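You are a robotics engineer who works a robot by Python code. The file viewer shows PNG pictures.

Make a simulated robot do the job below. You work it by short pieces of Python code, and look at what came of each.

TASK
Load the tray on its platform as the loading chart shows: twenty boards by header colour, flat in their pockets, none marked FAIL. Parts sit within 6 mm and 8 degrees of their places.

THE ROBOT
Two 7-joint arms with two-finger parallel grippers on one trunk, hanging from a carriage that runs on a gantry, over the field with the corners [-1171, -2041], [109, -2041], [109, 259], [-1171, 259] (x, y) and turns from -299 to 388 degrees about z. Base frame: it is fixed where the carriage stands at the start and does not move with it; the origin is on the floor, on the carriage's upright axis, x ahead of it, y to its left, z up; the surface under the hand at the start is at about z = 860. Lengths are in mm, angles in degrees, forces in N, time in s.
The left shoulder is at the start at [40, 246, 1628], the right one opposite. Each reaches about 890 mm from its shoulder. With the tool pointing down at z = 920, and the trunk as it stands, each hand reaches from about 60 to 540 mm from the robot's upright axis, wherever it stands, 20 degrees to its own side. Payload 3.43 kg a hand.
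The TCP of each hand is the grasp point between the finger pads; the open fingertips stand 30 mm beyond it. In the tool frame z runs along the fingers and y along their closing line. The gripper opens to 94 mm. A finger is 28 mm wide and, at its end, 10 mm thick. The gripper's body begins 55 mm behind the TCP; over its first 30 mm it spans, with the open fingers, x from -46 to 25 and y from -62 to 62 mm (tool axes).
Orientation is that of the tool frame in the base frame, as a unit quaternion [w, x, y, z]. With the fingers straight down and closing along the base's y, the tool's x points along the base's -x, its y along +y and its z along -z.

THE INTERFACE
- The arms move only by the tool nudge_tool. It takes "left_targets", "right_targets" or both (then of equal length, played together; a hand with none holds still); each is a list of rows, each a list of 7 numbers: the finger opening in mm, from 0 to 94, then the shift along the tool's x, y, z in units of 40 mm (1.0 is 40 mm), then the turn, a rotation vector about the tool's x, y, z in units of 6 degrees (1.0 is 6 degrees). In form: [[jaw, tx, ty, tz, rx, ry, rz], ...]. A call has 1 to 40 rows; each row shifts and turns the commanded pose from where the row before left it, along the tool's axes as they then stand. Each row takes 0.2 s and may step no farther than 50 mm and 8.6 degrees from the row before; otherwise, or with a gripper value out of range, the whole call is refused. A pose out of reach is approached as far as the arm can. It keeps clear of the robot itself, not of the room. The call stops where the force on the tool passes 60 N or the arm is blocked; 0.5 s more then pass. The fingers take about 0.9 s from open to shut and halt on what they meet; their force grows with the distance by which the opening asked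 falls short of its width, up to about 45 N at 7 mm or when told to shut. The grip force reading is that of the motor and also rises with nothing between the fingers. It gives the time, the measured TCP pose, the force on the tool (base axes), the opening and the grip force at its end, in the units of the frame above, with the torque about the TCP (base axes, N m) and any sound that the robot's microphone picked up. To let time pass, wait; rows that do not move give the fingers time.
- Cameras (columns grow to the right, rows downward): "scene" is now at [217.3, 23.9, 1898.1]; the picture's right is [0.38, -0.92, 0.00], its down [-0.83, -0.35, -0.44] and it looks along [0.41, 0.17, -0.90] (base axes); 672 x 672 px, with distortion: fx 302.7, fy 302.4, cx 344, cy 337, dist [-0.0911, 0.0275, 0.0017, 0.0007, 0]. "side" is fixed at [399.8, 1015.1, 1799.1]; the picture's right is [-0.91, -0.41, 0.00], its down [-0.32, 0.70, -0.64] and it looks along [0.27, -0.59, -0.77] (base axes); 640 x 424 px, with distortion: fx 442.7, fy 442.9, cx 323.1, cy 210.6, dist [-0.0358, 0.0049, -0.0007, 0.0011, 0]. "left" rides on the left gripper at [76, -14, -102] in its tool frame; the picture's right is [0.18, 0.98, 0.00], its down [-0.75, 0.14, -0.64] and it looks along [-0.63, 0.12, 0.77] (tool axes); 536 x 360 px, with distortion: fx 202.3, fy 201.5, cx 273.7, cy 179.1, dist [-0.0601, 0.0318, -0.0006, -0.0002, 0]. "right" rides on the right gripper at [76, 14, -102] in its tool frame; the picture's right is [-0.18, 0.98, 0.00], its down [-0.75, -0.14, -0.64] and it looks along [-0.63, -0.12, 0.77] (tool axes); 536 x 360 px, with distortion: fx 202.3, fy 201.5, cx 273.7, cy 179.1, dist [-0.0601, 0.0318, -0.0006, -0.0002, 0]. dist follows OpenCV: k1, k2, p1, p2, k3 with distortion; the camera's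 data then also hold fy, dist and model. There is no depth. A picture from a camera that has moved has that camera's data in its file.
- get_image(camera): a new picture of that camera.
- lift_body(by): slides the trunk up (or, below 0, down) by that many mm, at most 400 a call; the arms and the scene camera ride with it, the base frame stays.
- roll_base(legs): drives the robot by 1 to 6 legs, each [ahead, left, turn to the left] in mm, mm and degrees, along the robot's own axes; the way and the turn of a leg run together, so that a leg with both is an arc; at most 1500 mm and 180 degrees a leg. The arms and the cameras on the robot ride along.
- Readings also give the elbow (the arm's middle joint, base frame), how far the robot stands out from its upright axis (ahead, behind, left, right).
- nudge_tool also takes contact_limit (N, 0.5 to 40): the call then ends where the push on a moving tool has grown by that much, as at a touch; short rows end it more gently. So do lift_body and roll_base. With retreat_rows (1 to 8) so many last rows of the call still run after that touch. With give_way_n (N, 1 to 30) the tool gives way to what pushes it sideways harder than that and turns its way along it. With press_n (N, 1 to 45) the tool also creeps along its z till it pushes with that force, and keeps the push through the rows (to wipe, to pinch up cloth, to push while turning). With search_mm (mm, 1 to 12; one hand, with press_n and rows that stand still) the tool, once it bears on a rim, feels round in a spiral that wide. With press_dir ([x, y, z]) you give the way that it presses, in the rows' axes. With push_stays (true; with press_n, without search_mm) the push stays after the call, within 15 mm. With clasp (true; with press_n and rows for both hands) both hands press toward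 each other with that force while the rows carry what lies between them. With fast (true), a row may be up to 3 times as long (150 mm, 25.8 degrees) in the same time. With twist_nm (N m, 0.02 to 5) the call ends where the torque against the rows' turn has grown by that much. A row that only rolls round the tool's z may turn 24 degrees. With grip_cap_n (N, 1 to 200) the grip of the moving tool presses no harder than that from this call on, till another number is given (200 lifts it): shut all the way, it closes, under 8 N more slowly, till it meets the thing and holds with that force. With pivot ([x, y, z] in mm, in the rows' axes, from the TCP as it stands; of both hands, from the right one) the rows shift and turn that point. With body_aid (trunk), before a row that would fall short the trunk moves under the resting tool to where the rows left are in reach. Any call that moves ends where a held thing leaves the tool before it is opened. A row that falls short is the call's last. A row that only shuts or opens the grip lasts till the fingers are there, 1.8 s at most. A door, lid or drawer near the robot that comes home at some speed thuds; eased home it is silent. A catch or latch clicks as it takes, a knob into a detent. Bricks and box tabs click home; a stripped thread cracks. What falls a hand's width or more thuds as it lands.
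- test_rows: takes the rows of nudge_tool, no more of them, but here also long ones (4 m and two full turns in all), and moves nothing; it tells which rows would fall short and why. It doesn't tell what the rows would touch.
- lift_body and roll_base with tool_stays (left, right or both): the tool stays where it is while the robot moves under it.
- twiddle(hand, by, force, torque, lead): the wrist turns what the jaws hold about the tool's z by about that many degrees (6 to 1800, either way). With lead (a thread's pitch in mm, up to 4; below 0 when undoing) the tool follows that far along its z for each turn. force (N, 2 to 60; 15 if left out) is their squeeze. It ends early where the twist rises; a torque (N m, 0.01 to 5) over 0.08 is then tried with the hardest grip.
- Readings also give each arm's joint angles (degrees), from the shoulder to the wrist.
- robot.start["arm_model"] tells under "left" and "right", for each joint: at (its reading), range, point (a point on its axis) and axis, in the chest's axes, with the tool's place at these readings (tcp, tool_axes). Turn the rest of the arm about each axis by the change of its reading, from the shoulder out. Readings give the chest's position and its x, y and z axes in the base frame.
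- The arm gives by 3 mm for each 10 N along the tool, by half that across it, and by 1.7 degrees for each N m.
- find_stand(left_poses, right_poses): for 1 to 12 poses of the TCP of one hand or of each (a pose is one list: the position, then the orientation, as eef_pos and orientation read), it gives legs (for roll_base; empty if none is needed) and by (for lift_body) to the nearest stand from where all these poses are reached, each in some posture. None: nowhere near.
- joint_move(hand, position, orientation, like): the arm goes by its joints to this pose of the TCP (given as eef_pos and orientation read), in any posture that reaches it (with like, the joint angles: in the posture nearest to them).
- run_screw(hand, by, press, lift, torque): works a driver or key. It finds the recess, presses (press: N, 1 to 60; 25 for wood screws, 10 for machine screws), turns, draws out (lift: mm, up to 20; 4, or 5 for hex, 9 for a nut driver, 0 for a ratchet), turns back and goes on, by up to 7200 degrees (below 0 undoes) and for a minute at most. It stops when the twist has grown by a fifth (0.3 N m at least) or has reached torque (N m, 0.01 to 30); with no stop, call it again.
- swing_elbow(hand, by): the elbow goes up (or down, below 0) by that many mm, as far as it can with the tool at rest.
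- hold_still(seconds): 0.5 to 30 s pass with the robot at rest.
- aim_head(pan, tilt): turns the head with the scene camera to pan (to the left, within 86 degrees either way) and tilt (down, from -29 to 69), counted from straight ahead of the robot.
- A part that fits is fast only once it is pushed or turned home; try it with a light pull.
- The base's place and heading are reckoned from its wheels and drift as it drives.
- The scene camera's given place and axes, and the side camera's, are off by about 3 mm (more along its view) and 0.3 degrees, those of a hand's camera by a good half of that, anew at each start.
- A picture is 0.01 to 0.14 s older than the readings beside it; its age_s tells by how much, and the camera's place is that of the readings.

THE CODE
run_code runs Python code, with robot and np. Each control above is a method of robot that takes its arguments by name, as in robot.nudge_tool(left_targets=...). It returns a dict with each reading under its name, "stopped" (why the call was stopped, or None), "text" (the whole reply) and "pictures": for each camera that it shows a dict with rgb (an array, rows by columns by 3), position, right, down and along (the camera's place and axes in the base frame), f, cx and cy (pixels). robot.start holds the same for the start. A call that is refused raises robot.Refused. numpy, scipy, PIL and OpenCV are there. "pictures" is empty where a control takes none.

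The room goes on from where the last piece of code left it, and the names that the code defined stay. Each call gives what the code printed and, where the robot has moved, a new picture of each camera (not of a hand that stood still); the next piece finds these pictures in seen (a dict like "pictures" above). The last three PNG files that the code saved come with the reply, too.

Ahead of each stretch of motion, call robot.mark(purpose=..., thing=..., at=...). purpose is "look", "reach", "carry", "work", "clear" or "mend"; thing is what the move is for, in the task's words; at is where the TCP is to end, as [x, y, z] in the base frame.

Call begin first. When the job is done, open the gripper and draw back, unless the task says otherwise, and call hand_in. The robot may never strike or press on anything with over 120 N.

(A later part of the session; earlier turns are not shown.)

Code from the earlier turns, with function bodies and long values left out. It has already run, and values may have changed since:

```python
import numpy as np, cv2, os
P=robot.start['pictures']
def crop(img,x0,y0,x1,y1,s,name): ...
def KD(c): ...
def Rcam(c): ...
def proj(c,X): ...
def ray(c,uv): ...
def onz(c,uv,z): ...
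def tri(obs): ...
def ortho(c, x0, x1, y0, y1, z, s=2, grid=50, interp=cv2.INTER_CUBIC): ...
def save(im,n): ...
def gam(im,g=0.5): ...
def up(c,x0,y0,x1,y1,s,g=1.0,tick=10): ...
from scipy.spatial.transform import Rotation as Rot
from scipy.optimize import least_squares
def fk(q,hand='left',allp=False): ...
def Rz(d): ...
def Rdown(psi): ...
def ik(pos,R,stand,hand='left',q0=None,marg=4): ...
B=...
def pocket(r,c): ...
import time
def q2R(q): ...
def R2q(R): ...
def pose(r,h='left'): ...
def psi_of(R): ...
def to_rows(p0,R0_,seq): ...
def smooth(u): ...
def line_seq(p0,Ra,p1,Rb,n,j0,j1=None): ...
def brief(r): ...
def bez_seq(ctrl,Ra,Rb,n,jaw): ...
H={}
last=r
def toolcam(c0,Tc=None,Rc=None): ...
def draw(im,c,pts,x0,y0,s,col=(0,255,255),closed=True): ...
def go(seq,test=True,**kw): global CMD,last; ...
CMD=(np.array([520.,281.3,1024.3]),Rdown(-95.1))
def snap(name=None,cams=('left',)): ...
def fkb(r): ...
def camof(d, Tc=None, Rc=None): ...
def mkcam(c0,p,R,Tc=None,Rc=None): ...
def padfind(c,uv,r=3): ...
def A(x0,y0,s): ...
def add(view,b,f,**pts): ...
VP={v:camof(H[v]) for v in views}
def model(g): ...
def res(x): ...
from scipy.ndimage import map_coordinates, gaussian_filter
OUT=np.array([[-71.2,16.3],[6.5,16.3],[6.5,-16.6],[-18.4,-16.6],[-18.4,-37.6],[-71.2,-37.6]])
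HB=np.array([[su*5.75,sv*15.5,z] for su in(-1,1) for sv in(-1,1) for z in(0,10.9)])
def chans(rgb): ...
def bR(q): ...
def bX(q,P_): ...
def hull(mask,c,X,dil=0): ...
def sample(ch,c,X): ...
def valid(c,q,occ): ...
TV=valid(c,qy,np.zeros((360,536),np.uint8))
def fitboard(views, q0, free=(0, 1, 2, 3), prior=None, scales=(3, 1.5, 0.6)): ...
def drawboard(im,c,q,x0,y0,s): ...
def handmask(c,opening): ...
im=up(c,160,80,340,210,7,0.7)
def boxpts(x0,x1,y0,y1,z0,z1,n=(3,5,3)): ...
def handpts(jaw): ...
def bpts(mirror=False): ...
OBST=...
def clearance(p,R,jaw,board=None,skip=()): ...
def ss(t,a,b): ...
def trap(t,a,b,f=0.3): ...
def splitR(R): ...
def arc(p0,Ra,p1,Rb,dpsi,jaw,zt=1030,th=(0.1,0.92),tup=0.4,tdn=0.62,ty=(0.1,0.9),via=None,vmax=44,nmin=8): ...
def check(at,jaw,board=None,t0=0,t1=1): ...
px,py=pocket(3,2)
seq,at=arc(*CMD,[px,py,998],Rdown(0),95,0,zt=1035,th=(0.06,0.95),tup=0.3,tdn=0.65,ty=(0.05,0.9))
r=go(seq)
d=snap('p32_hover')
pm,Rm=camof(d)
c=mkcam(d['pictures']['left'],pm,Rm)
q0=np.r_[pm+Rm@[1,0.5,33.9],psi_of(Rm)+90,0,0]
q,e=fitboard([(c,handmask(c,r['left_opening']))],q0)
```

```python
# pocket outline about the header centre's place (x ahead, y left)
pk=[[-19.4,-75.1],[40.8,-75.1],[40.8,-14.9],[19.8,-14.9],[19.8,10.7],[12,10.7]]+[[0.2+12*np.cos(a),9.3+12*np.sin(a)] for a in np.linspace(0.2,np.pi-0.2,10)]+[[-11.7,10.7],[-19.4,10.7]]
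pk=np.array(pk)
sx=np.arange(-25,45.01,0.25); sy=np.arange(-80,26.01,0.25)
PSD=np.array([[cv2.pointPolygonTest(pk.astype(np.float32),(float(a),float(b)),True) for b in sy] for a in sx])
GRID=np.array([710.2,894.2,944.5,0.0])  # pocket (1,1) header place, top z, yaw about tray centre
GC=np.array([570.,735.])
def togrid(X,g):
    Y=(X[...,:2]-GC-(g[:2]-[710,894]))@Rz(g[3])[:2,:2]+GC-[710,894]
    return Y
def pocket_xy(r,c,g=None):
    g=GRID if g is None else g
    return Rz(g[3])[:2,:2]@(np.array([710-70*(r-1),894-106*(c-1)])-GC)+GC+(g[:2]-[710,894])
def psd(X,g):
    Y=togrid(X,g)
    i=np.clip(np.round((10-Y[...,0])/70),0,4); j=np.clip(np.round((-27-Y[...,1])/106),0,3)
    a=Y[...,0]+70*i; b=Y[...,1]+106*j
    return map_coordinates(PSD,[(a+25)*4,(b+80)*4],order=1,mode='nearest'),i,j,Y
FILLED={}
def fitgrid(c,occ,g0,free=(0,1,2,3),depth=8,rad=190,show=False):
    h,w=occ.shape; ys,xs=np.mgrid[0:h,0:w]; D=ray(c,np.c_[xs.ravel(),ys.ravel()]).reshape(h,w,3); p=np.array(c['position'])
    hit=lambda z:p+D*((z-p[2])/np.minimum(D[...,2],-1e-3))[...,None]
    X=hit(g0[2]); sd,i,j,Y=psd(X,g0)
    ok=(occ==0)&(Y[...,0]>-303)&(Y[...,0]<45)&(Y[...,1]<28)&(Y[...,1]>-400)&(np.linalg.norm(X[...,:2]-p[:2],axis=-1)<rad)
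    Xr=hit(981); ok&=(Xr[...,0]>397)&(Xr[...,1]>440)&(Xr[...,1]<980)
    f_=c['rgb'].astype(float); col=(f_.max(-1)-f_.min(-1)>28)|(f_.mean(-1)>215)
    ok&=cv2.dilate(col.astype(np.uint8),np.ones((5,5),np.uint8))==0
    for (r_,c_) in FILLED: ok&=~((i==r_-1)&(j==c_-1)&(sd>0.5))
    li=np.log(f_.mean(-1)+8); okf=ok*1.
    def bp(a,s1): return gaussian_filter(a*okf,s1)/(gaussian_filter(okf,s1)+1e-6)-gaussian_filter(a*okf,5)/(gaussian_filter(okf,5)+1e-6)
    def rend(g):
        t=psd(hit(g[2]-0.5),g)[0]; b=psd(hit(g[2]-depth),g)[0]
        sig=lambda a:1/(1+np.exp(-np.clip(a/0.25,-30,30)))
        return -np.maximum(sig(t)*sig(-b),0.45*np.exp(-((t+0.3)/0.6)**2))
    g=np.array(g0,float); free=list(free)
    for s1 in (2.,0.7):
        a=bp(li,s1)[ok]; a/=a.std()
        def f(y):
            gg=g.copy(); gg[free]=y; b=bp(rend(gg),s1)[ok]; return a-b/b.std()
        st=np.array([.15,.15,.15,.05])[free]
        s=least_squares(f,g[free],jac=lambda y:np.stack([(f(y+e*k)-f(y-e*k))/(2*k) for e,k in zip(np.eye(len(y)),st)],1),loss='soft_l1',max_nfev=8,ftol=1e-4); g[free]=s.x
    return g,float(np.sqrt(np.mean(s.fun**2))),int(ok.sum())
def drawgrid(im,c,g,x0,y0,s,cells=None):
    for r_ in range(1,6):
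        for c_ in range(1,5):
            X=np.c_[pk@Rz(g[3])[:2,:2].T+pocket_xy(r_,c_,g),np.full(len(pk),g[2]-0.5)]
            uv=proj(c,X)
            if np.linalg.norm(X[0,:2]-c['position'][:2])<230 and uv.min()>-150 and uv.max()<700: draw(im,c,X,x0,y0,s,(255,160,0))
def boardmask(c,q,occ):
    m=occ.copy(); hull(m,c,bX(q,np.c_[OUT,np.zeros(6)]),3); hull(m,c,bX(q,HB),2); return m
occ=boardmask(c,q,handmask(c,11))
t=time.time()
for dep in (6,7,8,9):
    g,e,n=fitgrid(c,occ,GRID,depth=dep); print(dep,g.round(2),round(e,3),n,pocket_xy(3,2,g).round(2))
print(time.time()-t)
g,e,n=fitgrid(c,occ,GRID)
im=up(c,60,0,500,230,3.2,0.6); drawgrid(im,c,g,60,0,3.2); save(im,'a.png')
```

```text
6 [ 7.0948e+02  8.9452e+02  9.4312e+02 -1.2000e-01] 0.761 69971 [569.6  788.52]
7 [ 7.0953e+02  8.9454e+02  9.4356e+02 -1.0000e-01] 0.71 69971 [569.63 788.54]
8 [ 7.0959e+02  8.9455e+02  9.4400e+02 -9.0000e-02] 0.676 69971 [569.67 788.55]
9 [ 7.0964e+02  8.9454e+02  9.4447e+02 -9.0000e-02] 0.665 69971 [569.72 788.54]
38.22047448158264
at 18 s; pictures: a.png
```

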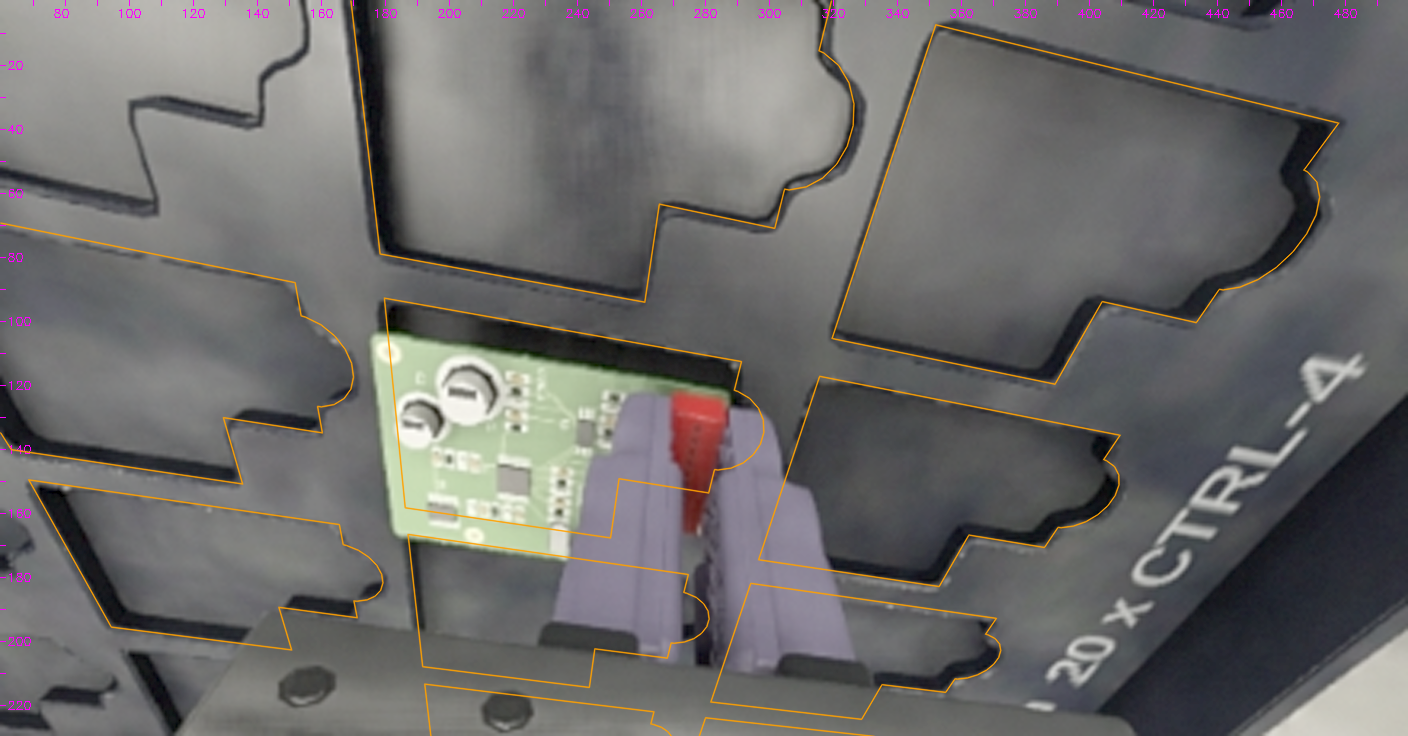

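```python
tx=np.array([569.7,788.5]); dxy=tx-q[:2]
p0,Ra=CMD; Rb=Rz(-0.15)@Ra
seq=[(0,p0+[dxy[0]*.7,dxy[1]*.7,-5],Rb),(0,p0+[*dxy,-10],Rb),(0,p0+[*dxy,-15],Rb),(0,p0+[*dxy,-19],Rb)]+[(0,p0+[*dxy,-z],Rb) for z in np.arange(21,29,1.)]
robot.mark(purpose='carry',thing='board with red header, row 3 column 2',at=[float(p0[0]+dxy[0]),float(p0[1]+dxy[1]),973])
r=go(seq,contact_limit=3)
d=snap('p32_down'); pm,Rm=camof(d); c=mkcam(d['pictures']['left'],pm,Rm)
q0=np.r_[pm+Rm@[1,0.5,33.9],psi_of(Rm)+90,0,0]
q,e=fitboard([(c,handmask(c,r['left_opening']))],q0); print(pm,q.round(2),e,'in tool',(Rm.T@(q[:3]-pm)).round(2),q[3]-psi_of(Rm)-90)
save(up(c,150,80,350,210,7,0.6),'a.png')
```

```text
err [-1.  -0.7  4.4] [ 0.23 -0.11  0.04] t 20.5 stop stopped in row 10 (left hand): the force on the tool changed by as much as was asked; the commanded pose now lies on the row's line, as far along as the tool got p [572.  787.7 974.4] psi -0.11 zaxis [ 0.002  0.004 -1.   ] F [-0.2, -0.5, 0.2] open 10.8 gf 22.1 q [-1.8, 13.3, 79.9, 89.2, 18.5, -102.4, -63.1] el [335.4, 521.5, 1118.4] chest [105.0, 251.4, 1441.7]
clock: 20.5
left_eef_pos: [572.0, 787.7, 974.4]
left_orientation: [0.001, 0.001, 1.0, 0.002]
left_ft_force: [-0.2, -0.5, 0.2]
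left_torque: [-0.01, -0.01, 0.0]
left_opening: 10.8
left_grip_force: 22.1
left_joint angles: [-1.8, 13.3, 79.9, 89.2, 18.5, -102.4, -63.1]
left_elbow: [335.4, 521.5, 1118.4]
right_eef_pos: [269.3, -208.0, 1013.4]
right_orientation: [-0.026, 0.455, 0.873, -0.172]
right_ft_force: [-0.1, 0.1, 0.6]
right_torque: [-0.02, 0.0, 0.02]
right_opening: 94.1
right_grip_force: 0.0
right_joint angles: [2.3, 23.6, -23.1, 112.7, 10.5, -113.9, 32.4]
right_elbow: [-41.0, -98.0, 1128.0]
left joints allow a turn about the tool's z of: [180.0, -30.0]
trunk travel left (down, up): [-595.0, 186.0]
robot x, y, heading: [106.4, 253.4, -35.0]
stands out: [450.0, 94.0, 762.0, 446.0]
chest position: [105.0, 251.4, 1441.7]
chest axes: [[0.8177, -0.5756, 0.0], [0.5756, 0.8177, 0.0], [0.0, 0.0, 1.0]]
head pan, tilt: [22.6, 63.9]
stopped in row 10 (left hand): the force on the tool changed by as much as was asked; the commanded pose now lies on the row's line, as far along as the tool got
[572.22495572 787.07990891 974.6380548 ] [571.38 787.85 940.65  89.72   0.     0.  ] 0.3997465104949036 in tool [ 0.89  0.61 33.99] -0.27238101341825427
at 21 s; pictures: scene, left, side, a.png
```

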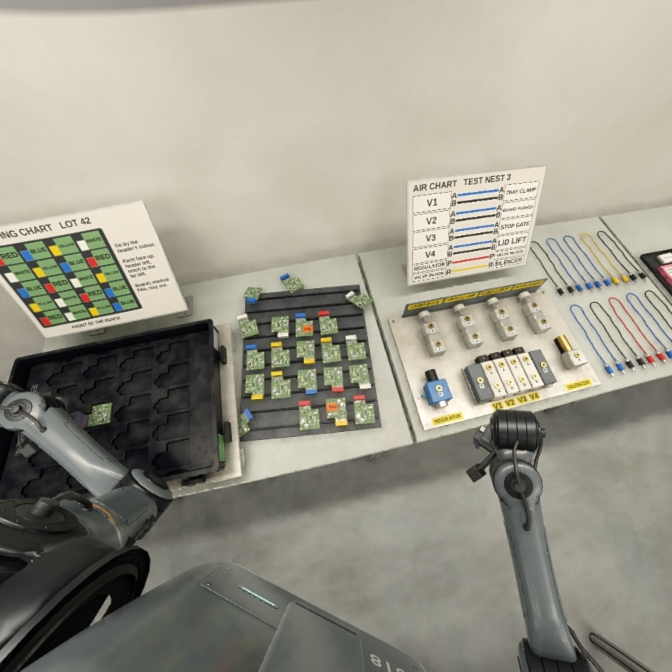

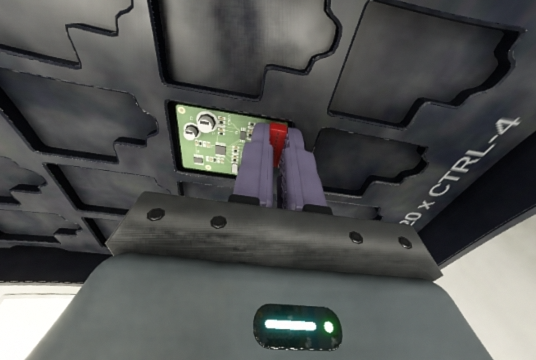

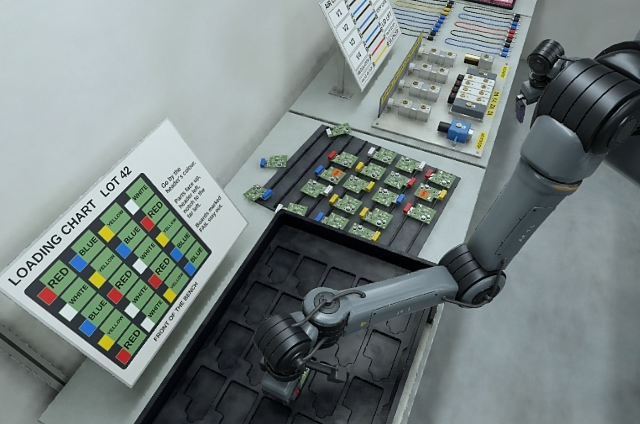

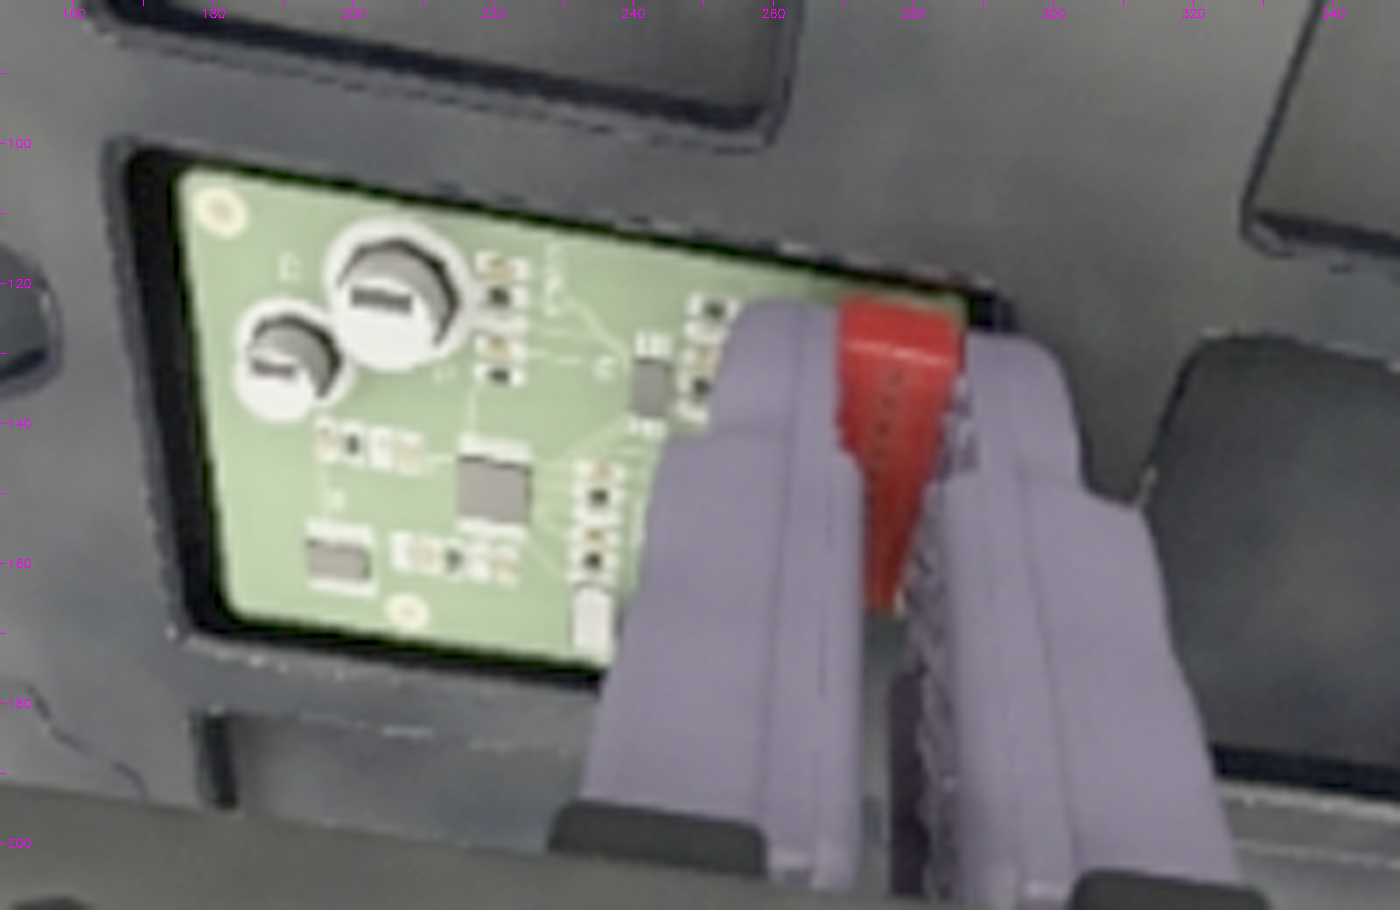

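```python
np.set_printoptions(suppress=True)
BQ={}
ch=mkcam(H['stand_hi']['pictures']['left'],*VP['stand_hi']); oh=handmask(ch,22)
sc=seen['scene']; osc=np.zeros((672,672),np.uint8)
sd_=P['side']; osd=np.zeros((424,640),np.uint8)
for k,(bx,by,a) in B.items():
    if k=='r1': continue
    q1,e1=fitboard([(sc,osc)],[bx,by,877,a,0,0],free=(0,1,3),scales=(4,2))
    vis=(valid(ch,q1,oh)&TV).sum()/TV.sum()
    if vis>0.5: q2,e2=fitboard([(ch,oh)],q1,free=(0,1,3),scales=(3,1.2))
    else: q2,e2=q1,-1
    BQ[k]=q2; print(k,q1[[0,1,3]].round(1),round(e1,2),'|',q2[[0,1,3]].round(1),round(e2,2),round(vis,2))
```

```text
r2 [517.2 210.   -5.8] 0.47 | [517.9 211.9  -6. ] 0.39 0.94
r3 [500.2  58.2  -7.7] 0.48 | [500.2  58.2  -7.7] -1 0.0
r4 [535.2 112.4 171.5] 0.45 | [535.2 112.4 171.5] -1 0.27
r5 [788.4 102.9  -4.9] 0.49 | [789.3 104.9  -4.5] 0.49 0.87
y1 [561.5 337.1 173.3] 0.39 | [562.6 338.5 173.2] 0.28 0.96
y2 [619.4 274.5  -6.6] 0.44 | [620.5 275.6  -7.3] 0.36 0.95
y3 [712.8 264.1  -6. ] 0.47 | [713.9 265.5  -6.3] 0.36 0.93
y4 [637.6 176.9 172.1] 0.45 | [638.1 177.7 172. ] 0.35 0.89
y5 [694.9 114.   -4.6] 0.54 | [694.9 114.   -4.6] -1 0.46
w1 [527.   34.7 175.5] 0.44 | [527.   34.7 175.5] -1 0.37
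w2 [686.4  38.6  -4.9] 0.48 | [686.4  38.6  -4.9] -1 0.0
w3 [739.6 241.1 173.1] 0.44 | [740.7 242.  172.7] 0.34 0.87
w4 [833.2 358.5   6.1] 0.52 | [835.1 360.9   6.5] 0.44 0.94
w5 [840.7   7.7  38.1] 0.7 | [841.4   8.5  36.1] 0.79 0.86
b1 [544.3 186.1 174. ] 0.43 | [544.7 187.8 173.2] 0.38 0.94
b2 [721.3 340.   -4.7] 0.43 | [722.7 341.6  -5.2] 0.34 0.94
b3 [879.4 323.7 163.9] 1.09 | [882.8 324.8 165.5] 1.18 0.84
b4 [964.2 206.5  20.8] 0.71 | [962.6 213.1  23. ] 0.62 0.9
b5 [505.3 358.2 -83.4] 1.14 | [505.3 358.2 -83.4] -1 0.07
at 21 s; pictures: none, as the robot has not moved
```

```python
def fitgrid(c,occ,g0,free=(0,1,2,3),depth=8.4,rad=170):
    occ=occ[:215]; h,w=occ.shape; ys,xs=np.mgrid[0:h,0:w]; D=ray(c,np.c_[xs.ravel(),ys.ravel()]).reshape(h,w,3); p=np.array(c['position'])
    hit=lambda z,D=D:p+D*((z-p[2])/np.minimum(D[...,2],-1e-3))[...,None]
    X=hit(g0[2]); sd,i,j,Y=psd(X,g0)
    ok=(occ==0)&(Y[...,0]>-303)&(Y[...,0]<45)&(Y[...,1]<28)&(Y[...,1]>-400)&(np.linalg.norm(X[...,:2]-p[:2],axis=-1)<rad)
    Xr=hit(981); ok&=(Xr[...,0]>397)&(Xr[...,1]>440)&(Xr[...,1]<980)
    f_=c['rgb'][:215].astype(float); col=(f_.max(-1)-f_.min(-1)>28)|(f_.mean(-1)>215)
    ok&=cv2.dilate(col.astype(np.uint8),np.ones((5,5),np.uint8))==0
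    for (r_,c_) in FILLED: ok&=~((i==r_-1)&(j==c_-1)&(sd>0.5))
    li=np.log(f_.mean(-1)+8).astype(np.float32); okf=ok.astype(np.float32)
    G=lambda a,s:cv2.GaussianBlur(a,(0,0),s)
    W={s:G(okf,s)+1e-6 for s in(2.,0.7,5.)}
    def bp(a,s1): a=a*okf; return G(a,s1)/W[s1]-G(a,5.)/W[5.]
    near=ok&(np.abs(sd)<14); Dn=D[near]
    def rend(g):
        t=psd(hit(g[2]-0.5,Dn),g)[0]; b=psd(hit(g[2]-depth,Dn),g)[0]
        sig=lambda a:1/(1+np.exp(-np.clip(a/0.25,-30,30)))
        o=np.zeros((h,w),np.float32); o[near]=-np.maximum(sig(t)*sig(-b),0.45*np.exp(-((t+0.3)/0.6)**2)); return o
    g=np.array(g0,float); free=list(free)
    for s1 in (2.,0.7):
        a=bp(li,s1)[near]; a/=a.std()
        def f(y):
            gg=g.copy(); gg[free]=y; b=bp(rend(gg),s1)[near]; return (a-b/b.std()).astype(float)
        st=np.array([.15,.15,.15,.05])[free]
        s=least_squares(f,g[free],jac=lambda y:np.stack([(f(y+e*k)-f(y-e*k))/(2*k) for e,k in zip(np.eye(len(y)),st)],1),loss='soft_l1',max_nfev=8,ftol=1e-4); g[free]=s.x
    return g,float(np.sqrt(np.mean(s.fun**2))),int(near.sum())
GRID=np.array([709.9,894.4,944.2,-0.05])
t=time.time(); g,e,n=fitgrid(c,boardmask(c,q,handmask(c,11)),GRID); print(g.round(2),e,n,pocket_xy(3,2,g).round(2),'board-pocket',(q[:2]-pocket_xy(3,2,g)).round(2),time.time()-t)
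FO=np.array([1.0,0.5,0.])
def hoverpose(k,flip=False,dz=28):
    q=BQ[k]; R=Rdown(q[3]-90+(180 if flip else 0))
    return np.r_[q[:2],q[2]+35.5+dz]-R@FO,R
def to_next(k,dpsi,jaw=20,flip=False,zt=1030,run=True,dz=28,**kw):
    p1,R1=hoverpose(k,flip,dz)
    p0,Ra=CMD; p0=p0+[0,0,0.5]
    a=dict(th=(0.08,0.9),tup=0.3,tdn=0.68,ty=(0.08,0.88)); a.update(kw)
    seq,at=arc(p0,Ra,p1,R1,dpsi,jaw,zt=zt,**a)
    seq=[(jaw,CMD[0].copy(),Ra)]+seq
    print(len(seq),check(at,jaw,None,0.12,1))
    if not run: print(robot.test_rows(left_targets=to_rows(*CMD,seq))['text']); return
    robot.mark(purpose='reach',thing='board with %s header'%COL[k[0]],at=[float(v) for v in p1])
    return go(seq)
COL=dict(r='red',y='yellow',w='white',b='blue')
to_next('r2',-96,jaw=19,run=False)
```

```text
[709.96 893.19 944.61  -0.18] 0.6438974458479614 58573 [570.12 787.19] board-pocket [1.26 0.66] 2.4096550941467285
24 {'wallR': (20, 0.57), 'trayfill': (11, 0.12), 'mat': (20, 1.0)}
every row is in reach
at 21 s; pictures: scene, side
```

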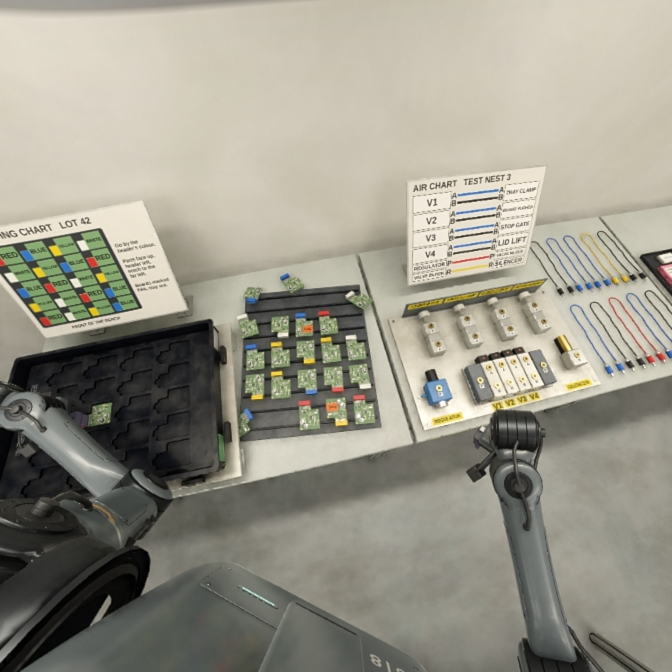

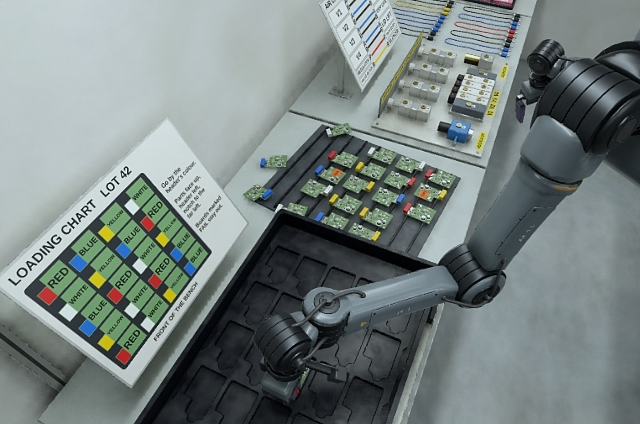

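```python
def release(rc,jaw=20,flip=False,show=True):
    robot.mark(purpose='clear',thing='board in row %d column %d'%rc,at=[float(v) for v in CMD[0]])
    r=go([(jaw,CMD[0].copy(),CMD[1].copy())],test=False)
    d=snap('rel%d%d'%rc); pm,Rm=camof(d); c=mkcam(d['pictures']['left'],pm,Rm); occ=handmask(c,r['left_opening'])
    q0=np.r_[pm+Rm@[1,0.5,36.5],psi_of(Rm)+90+(180 if flip else 0),0,0]
    q,e=fitboard([(c,occ)],q0); q6,e6=fitboard([(c,occ)],q,free=range(6),scales=(1.5,0.6))
    FILLED[rc]=1
    g,eg,n=fitgrid(c,boardmask(c,q,occ),GRID,free=(0,1,2))
    print('RELEASED',rc,'off',(q[:2]-pocket_xy(*rc,g)).round(1),'yaw %.1f'%((q[3]-90+180)%360-180),'below top %.1f'%(g[2]-q[2]),'tilt',q6[4:].round(1),'fit',round(e,2),round(eg,2),n,'grid',g.round(1))
    if show: save(up(c,130,60,420,215,4,0.6),'rel.png')
    return q,g
def to_next(k,dpsi,jaw=20,flip=False,zt=1030,run=True,dz=28,**kw):
    p1,R1=hoverpose(k,flip,dz)
    p0,Ra=CMD
    a=dict(th=(0.08,0.9),tup=0.3,tdn=0.68,ty=(0.08,0.88)); a.update(kw)
    seq,at=arc(p0,Ra,p1,R1,dpsi,jaw,zt=zt,**a)
    ck=check(at,jaw,None,0.12,1); print(len(seq),ck)
    if not run: print(robot.test_rows(left_targets=to_rows(*CMD,seq))['text']); return
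    assert all(v[0]>=8 for kk,v in ck.items() if kk!='trayfill'),'too close'
    robot.mark(purpose='reach',thing='board with %s header'%COL[k[0]],at=[float(v) for v in p1])
    return go(seq)
def see_board(k,free=(0,1,2,3),save_=True):
    d=snap(k+'_hover'); pm,Rm=camof(d); c=mkcam(d['pictures']['left'],pm,Rm)
    q,e=fitboard([(c,handmask(c,last['left_opening']))],BQ[k],free=free)
    print('SEEN',k,q.round(2),'moved',(q-BQ[k]).round(1),'fit',round(e,2))
    if save_:
        im=up(c,130,50,420,215,4,0.8); drawboard(im,c,q,130,50,4); save(im,'hov.png')
    return q,e,pm,Rm
release((3,2),19)
r=to_next('r2',-96,jaw=19)
S=see_board('r2')
```

```text
err [-0.7  0.  -0.5] [0. 0. 0.] t 21.3 stop None p [571.3 787.7 973.9] psi -0.11 zaxis [ 0.002  0.004 -1.   ] F [0.2, -0.3, -0.4] open 19.1 gf 0.0 q [-1.8, 13.2, 80.0, 89.3, 18.5, -102.5, -63.2] el [334.7, 519.2, 1119.3] chest [105.0, 251.4, 1441.7]
RELEASED (3, 2) off [1.2 0.6] yaw -0.4 below top 6.9 tilt [ 0.8 -0.3] fit 0.44 0.65 58011 grid [710.2 893.6 944.5  -0. ]
23 {'wallR': (20, 0.57), 'trayfill': (11, 0.12), 'mat': (20, 1.0)}
err [-0.5  0.6  3.3] [0.03 0.49 0.17] t 26.4 stop None p [516.8 211.5 943.8] psi -95.84 zaxis [-0.008  0.    -1.   ] F [-0.5, 0.2, -1.0] open 19.1 gf 0.1 q [-11.2, -3.4, -0.3, 110.5, -17.4, -100.1, -43.9] el [235.8, 436.7, 1102.3] chest [105.0, 251.4, 1442.0]
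SEEN r2 [517.43 212.44 877.4   -6.23   0.     0.  ] moved [-0.5  0.6  0.4 -0.2  0.   0. ] fit 0.33
at 26 s; pictures: scene, left, side, rel.png, hov.png
```

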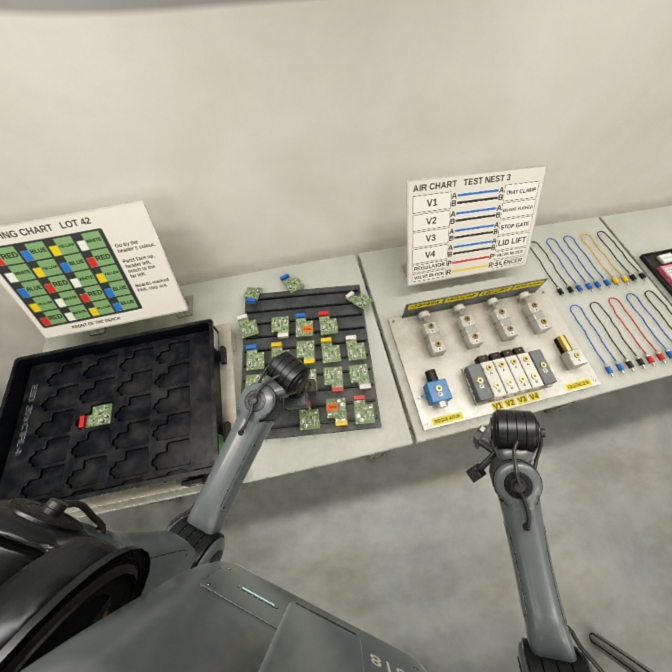

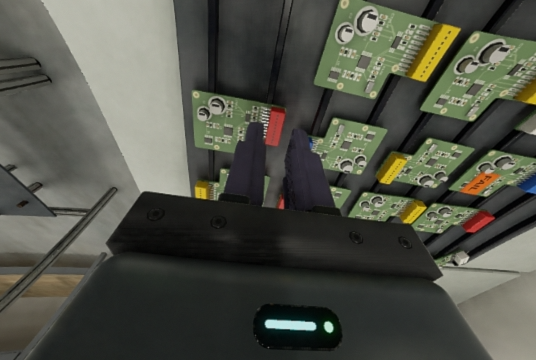

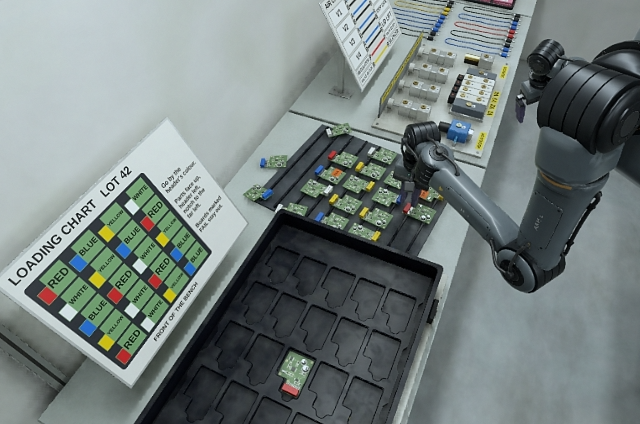

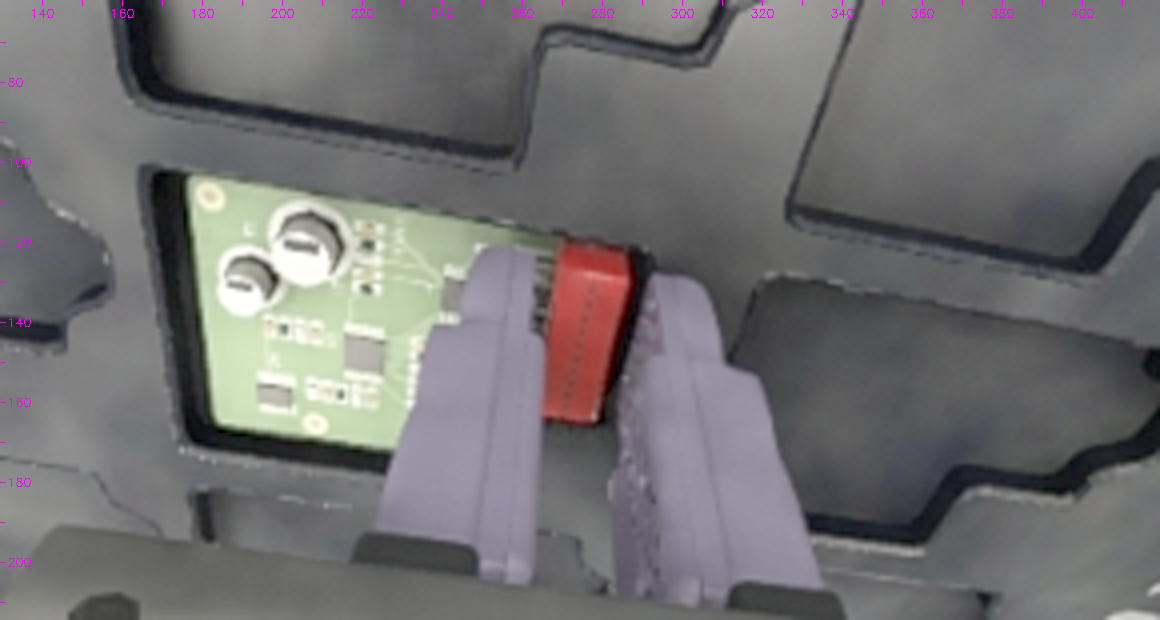

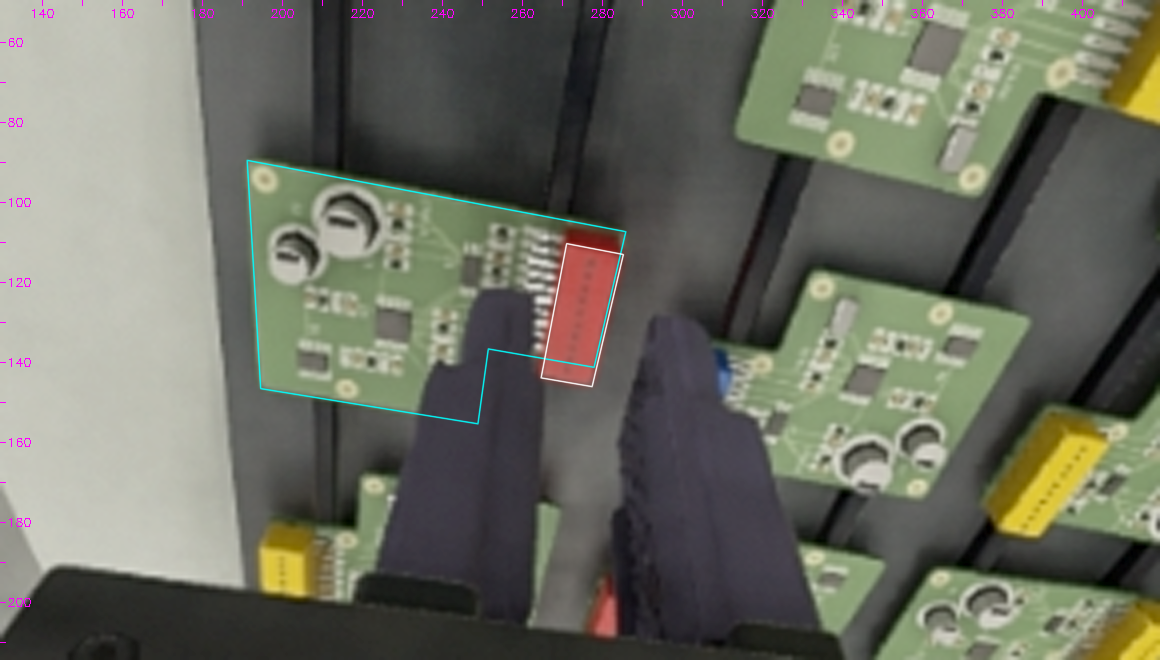

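```python
def blend(pm,Rm,w=0.5):
    global CMD
    CMD=(CMD[0]*(1-w)+pm*w, CMD[1]@Rot.from_rotvec(w*Rot.from_matrix(CMD[1].T@Rm).as_rotvec()).as_matrix())
def descend(k,S,jaw,flip=False,gz=35.5,Rt=None,du=0):
    q,e,pm,Rm=S; assert e<0.6
    blend(pm,Rm)
    if Rt is None: Rt=Rdown(q[3]-90+(180 if flip else 0))
    tgt=q[:3]-Rt@(FO+[0,0,gz])+bR(q)@[du,0,0]
    p0,Ra=CMD; seq=[]
    for sxy,sz in ((.6,.15),(1,.42),(1,.7),(1,.91),(1,1)):
        seq.append((jaw,np.r_[p0[:2]+(tgt[:2]-p0[:2])*sxy,p0[2]+(tgt[2]-p0[2])*sz],Ra@Rot.from_rotvec(sxy*Rot.from_matrix(Ra.T@Rt).as_rotvec()).as_matrix()))
    robot.mark(purpose='reach',thing='board with %s header'%COL[k[0]],at=[float(v) for v in tgt])
    r=go(seq)
    d=snap(k+'_down'); pm,Rm=camof(d); c=mkcam(d['pictures']['left'],pm,Rm)
    q2,e=fitboard([(c,handmask(c,jaw))],q,scales=(1.5,0.6)); it=Rm.T@(q2[:3]-pm)
    print('DOWN',k,'in tool',it.round(1),'fit',round(e,2))
    return it
def carry(k,rc,dpsi,flip=False,run=True,zt=1035,zh=994,**kw):
    R1=Rdown(180 if flip else 0); p1=np.r_[pocket_xy(*rc),zh]-R1@FO
    a=dict(th=(0.12,0.94),tup=0.36,tdn=0.7,ty=(0.1,0.9)); a.update(kw)
    seq,at=arc(*CMD,p1,R1,dpsi,0,zt=zt,**a)
    seq=[(0,CMD[0].copy(),CMD[1].copy())]+seq
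    ck=check(at,11,flip,0.12,1); print(len(seq),ck)
    if not run: print(robot.test_rows(left_targets=to_rows(*CMD,seq))['text']); return
    assert all(v[0]>=8 for kk,v in ck.items() if kk not in('trayfill','mat')),'too close'
    robot.mark(purpose='carry',thing='board with %s header, row %d column %d'%(COL[k[0]],*rc),at=[float(p1[0]),float(p1[1]),974.])
    return go(seq,grip_cap_n=25)
it=descend('r2',S,19)
carry('r2',(1,1),96,run=False)
```

```text
err [0.4 0.4 1.2] [-0.16  0.01  0.31] t 27.6 stop None p [517.2 211.9 914.1] psi -95.91 zaxis [-0.    -0.003 -1.   ] F [0.1, -0.1, -0.3] open 19.1 gf 0.0 q [-11.6, -1.3, -1.7, 106.4, -17.3, -95.0, -42.2] el [241.2, 443.5, 1105.6] chest [105.0, 251.4, 1442.0]
DOWN r2 in tool [-0.1  1.4 37.8] fit 0.37
30 {'plat': (28, 0.99), 'wallR': (19, 0.4), 'wallF': (24, 0.94), 'trayfill': (5, 0.99), 'mat': (19, 0.12)}
every row is in reach
at 28 s; pictures: scene, left, side
```

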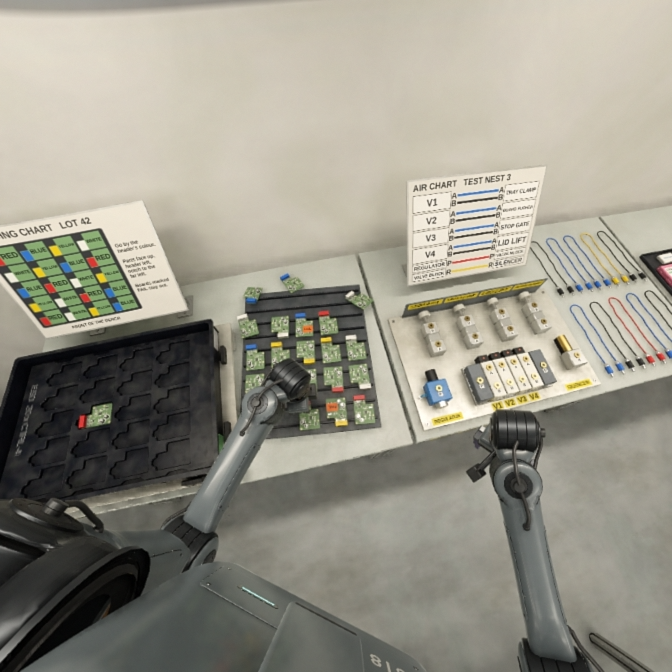

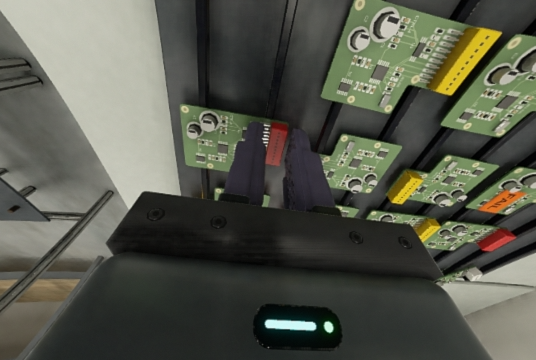

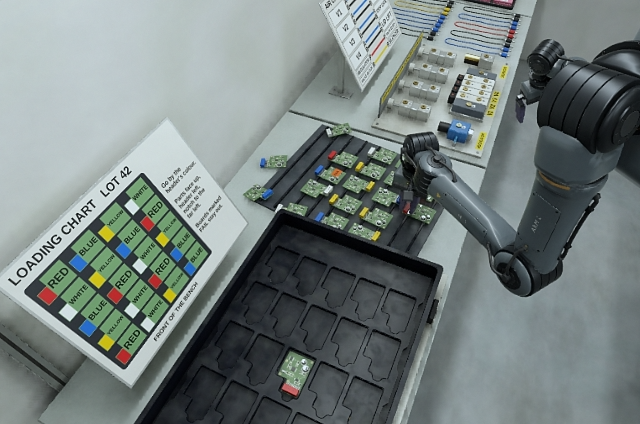

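```python
def carry(k,rc,dpsi,it=None,flip=False,run=True,zt=1035,zh=994,gz=35.3,jaw=None,**kw):
    R1=Rdown(180 if flip else 0); p1=np.r_[pocket_xy(*rc),zh]-R1@FO
    p0,Ra=CMD; pre=[]
    if it is not None:
        dz=it[2]-gz
        if dz>0.9 or dz<-2.5:
            p0=p0+Ra@[0,0,dz]; pre=[(JAW[0] if jaw is None else jaw,p0.copy(),Ra)]
    a=dict(th=(0.1,0.95),tup=0.34,tdn=0.7,ty=(0.1,0.9),vmax=47); a.update(kw)
    seq,at=arc(p0,Ra,p1,R1,dpsi,0,zt=zt,**a)
    seq=pre+[(0,p0.copy(),Ra)]+seq
    ck=check(at,11,flip,0.12,1); print(len(seq),ck)
    if not run: print(robot.test_rows(left_targets=to_rows(*CMD,seq))['text']); return
    assert all(v[0]>=8 for kk,v in ck.items() if kk not in('trayfill','mat')),'too close'
    robot.mark(purpose='carry',thing='board with %s header, row %d column %d'%(COL[k[0]],*rc),at=[float(p1[0]),float(p1[1]),974.])
    return go(seq,grip_cap_n=25)
JAW=[19]
def see_pocket(rc,flip=False):
    d=snap('hov%d%d'%rc); pm,Rm=camof(d); c=mkcam(d['pictures']['left'],pm,Rm); occ=handmask(c,last['left_opening'])
    q0=np.r_[pm+Rm@[1,0.5,35.3],psi_of(Rm)+90+(180 if flip else 0),0,0]
    q,e=fitboard([(c,occ)],q0); q6,e6=fitboard([(c,occ)],q,free=range(6),scales=(1.5,0.6))
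    g,eg,n=fitgrid(c,boardmask(c,q,occ),GRID,free=(0,1,2))
    print('HELD in tool',(Rm.T@(q[:3]-pm)).round(1),'yaw %.1f'%((q[3]-90+180)%360-180),'tilt',q6[4:].round(1),'fit',round(e,2),round(e6,2),'| grid',g.round(1),round(eg,2),n,'| off',(q[:2]-pocket_xy(*rc,g)).round(1))
    im=up(c,60,0,500,230,3,0.6); drawgrid(im,c,g,60,0,3); drawboard(im,c,q,60,0,3); save(im,'pk.png')
    return dict(q=q,q6=q6,e=e,g=g,eg=eg,n=n,pm=pm,Rm=Rm)
r=carry('r2',(1,1),96,it)
K=see_pocket((1,1))
```

```text
28 {'plat': (28, 0.99), 'wallR': (19, 0.4), 'wallF': (24, 0.94), 'trayfill': (5, 0.99), 'mat': (20, 0.12)}
err [-0.8 -1.2 -3.8] [ 0.    0.11 -0.11] t 34.3 stop None p [710.2 892.6 990.2] psi -0.11 zaxis [-0.002  0.    -1.   ] F [0.2, -1.7, -0.4] open 10.8 gf 21.9 q [11.0, 49.1, 76.5, 34.4, 8.7, -84.5, -54.8] el [471.5, 630.0, 1247.2] chest [105.0, 251.3, 1442.0]
HELD in tool [ 0.2  0.4 35.3] yaw -0.0 tilt [-0.5 -0.3] fit 0.36 0.36 | grid [710.1 894.7 943.5  -0. ] 0.76 29760 | off [ 0.1 -1.5]
at 34 s; pictures: scene, left, side, pk.png
```

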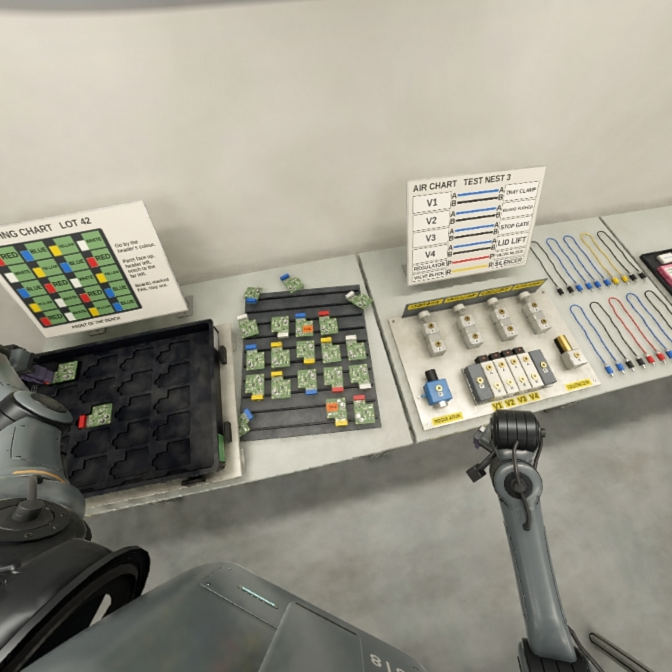

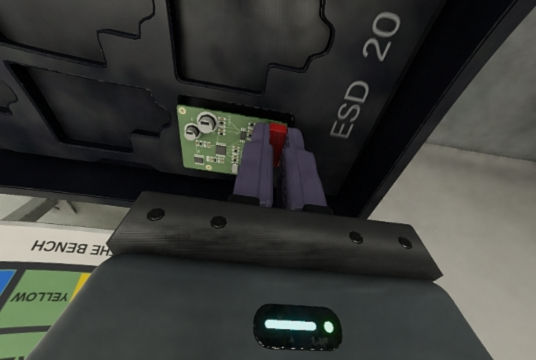

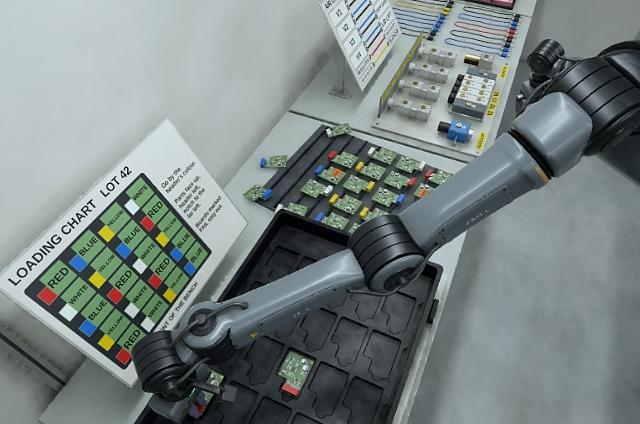

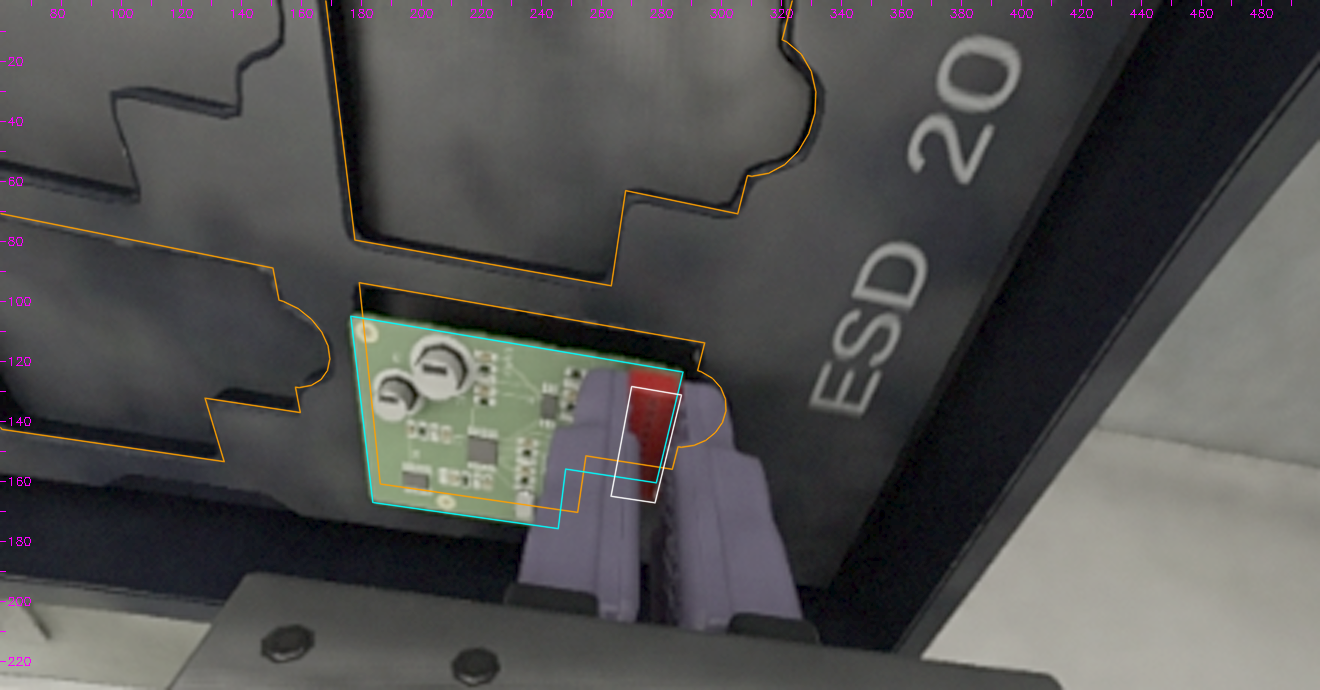

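```python
PK=np.diag([1.5**2]*3+[np.radians(0.3)**2]*3); LASTP=CMD[0].copy()
def skew(v): return np.array([[0,-v[2],v[1]],[v[2],0,-v[0]],[-v[1],v[0],0]])
def kupdate(pm,Rm):
    global CMD,PK,LASTP
    F=np.eye(6); F[:3,3:]=-skew(CMD[0]-LASTP); PK=F@PK@F.T+np.diag([0.15**2]*3+[np.radians(0.01)**2]*3)
    z=np.r_[pm-CMD[0],Rot.from_matrix(Rm@CMD[1].T).as_rotvec()]
    Kk=PK@np.linalg.inv(PK+np.diag([1.1**2]*3+[np.radians(0.25)**2]*3)); dl=Kk@z; PK=(np.eye(6)-Kk)@PK
    CMD=(CMD[0]+dl[:3],Rot.from_rotvec(dl[3:]).as_matrix()@CMD[1]); LASTP=CMD[0].copy()
def go(seq,test=True,**kw):
    global last,CMD,PK
    rows=to_rows(*CMD,seq)
    if test:
        t=robot.test_rows(left_targets=rows)
        if 'every row' not in t['text']: raise RuntimeError('NOT MOVED: '+t['text'])
    r=robot.nudge_tool(left_targets=rows,**kw); last=r
    pm,Rm=pose(r); JAW[0]=seq[-1][0] if seq[-1][0]>0 else JAW[0]
    CMD=(seq[-1][1].copy(),seq[-1][2].copy())
    err=(pm-CMD[0]).round(1); er=np.degrees(Rot.from_matrix(Rm@CMD[1].T).as_rotvec()).round(1)
    print('  t',r['clock'],'err',err,er,'p',pm,'F',r['left_ft_force'],'open',r['left_opening'],'gf',r['left_grip_force'],'q',np.round(r['left_joint angles']).astype(int).tolist(),'elz',r['left_elbow'][2],'cz',r['chest position'][2])
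    extra=[l for l in r['text'].split('\n') if any(w in l for w in('sound','heard','thud','click','short'))]
    if extra: print('  !!',extra)
    if r['stopped']:
        print('  STOP',r['stopped'])
        if 'contact_limit' in kw and np.linalg.norm(err[:2])<3: CMD=(np.r_[CMD[0][:2],pm[2]],CMD[1]); PK[2,2]+=1.
        else: CMD=(pm,Rm); PK=np.diag([1.5**2]*3+[np.radians(0.3)**2]*3)
    if np.linalg.norm(pm-CMD[0])<8: kupdate(pm,Rm)
    return r
def descend(k,S,jaw,flip=False,gz=35.0,Rt=None,du=0):
    q,e,pm,Rm=S; assert e<0.6
    if Rt is None: Rt=Rdown(q[3]-90+(180 if flip else 0))
    tgt=q[:3]-Rt@(FO+[0,0,gz])+bR(q)@[du,0,0]-(pm-CMD[0])*[.4,.4,.8]
    p0,Ra=CMD; seq=[]
    for sxy,sz in ((.6,.15),(1,.42),(1,.7),(1,.91),(1,1)):
        seq.append((jaw,np.r_[p0[:2]+(tgt[:2]-p0[:2])*sxy,p0[2]+(tgt[2]-p0[2])*sz],Ra@Rot.from_rotvec(sxy*Rot.from_matrix(Ra.T@Rt).as_rotvec()).as_matrix()))
    robot.mark(purpose='reach',thing='board with %s header'%COL[k[0]],at=[float(v) for v in tgt])
    r=go(seq)
    d=snap(k+'_down'); pm,Rm=camof(d); c=mkcam(d['pictures']['left'],pm,Rm)
    q2,e=fitboard([(c,handmask(c,jaw))],q,scales=(1.5,0.6)); it=Rm.T@(q2[:3]-pm)
    print('DOWN',k,'in tool',it.round(1),'fit',round(e,2))
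    return it
def lower(k,rc,K):
    q,g,pm=K['q'],K['g'],K['pm']
    assert K['e']<0.6 and K['eg']<0.95 and np.abs(g[:3]-GRID[:3]).max()<4,'bad fit'
    dy=((90+g[3]-q[3])+180)%360-180; assert abs(dy)<4
    it_z=pm[2]-q[2]
    zt=max(g[2]+29.4,g[2]-6.9+it_z)
    d=np.r_[pocket_xy(*rc,g)-q[:2],zt-pm[2]]+(pm-CMD[0])*[.6,.6,.2]
    p0,Ra=CMD; Rb=Rz(dy)@Ra; dz=d[2]
    zs=[dz*.15,dz*.38,dz*.6,dz+4.5,dz+2.2,dz+0.8,dz]
    seq=[(0,p0+[d[0]*s,d[1]*s,z],Rb) for s,z in zip((.7,1,1,1,1,1,1),zs)]
    robot.mark(purpose='carry',thing='board with %s header, row %d column %d'%(COL[k[0]],*rc),at=[float(v) for v in p0+d])
    return go(seq,contact_limit=4)
kupdate(K['pm'],K['Rm'])
r=lower('r2',(1,1),K)
d=snap('x'); pm,Rm=camof(d); c=mkcam(d['pictures']['left'],pm,Rm)
save(up(c,130,60,420,215,4,0.6),'a.png')
```

```text
t 36.4 err [-0.4 -0.1  1.1] [-0.  0. -0.] p [710.2 894.2 974.7] F [0.7, 0.4, 0.8] open 10.8 gf 21.8 q [12, 51, 77, 28, 8, -80, -54] elz 1258.4 cz 1442.0
  STOP stopped in row 7 (left hand): the force on the tool changed by as much as was asked; the commanded pose now lies on the row's line, as far along as the tool got
at 36 s; pictures: scene, left, side, a.png
```

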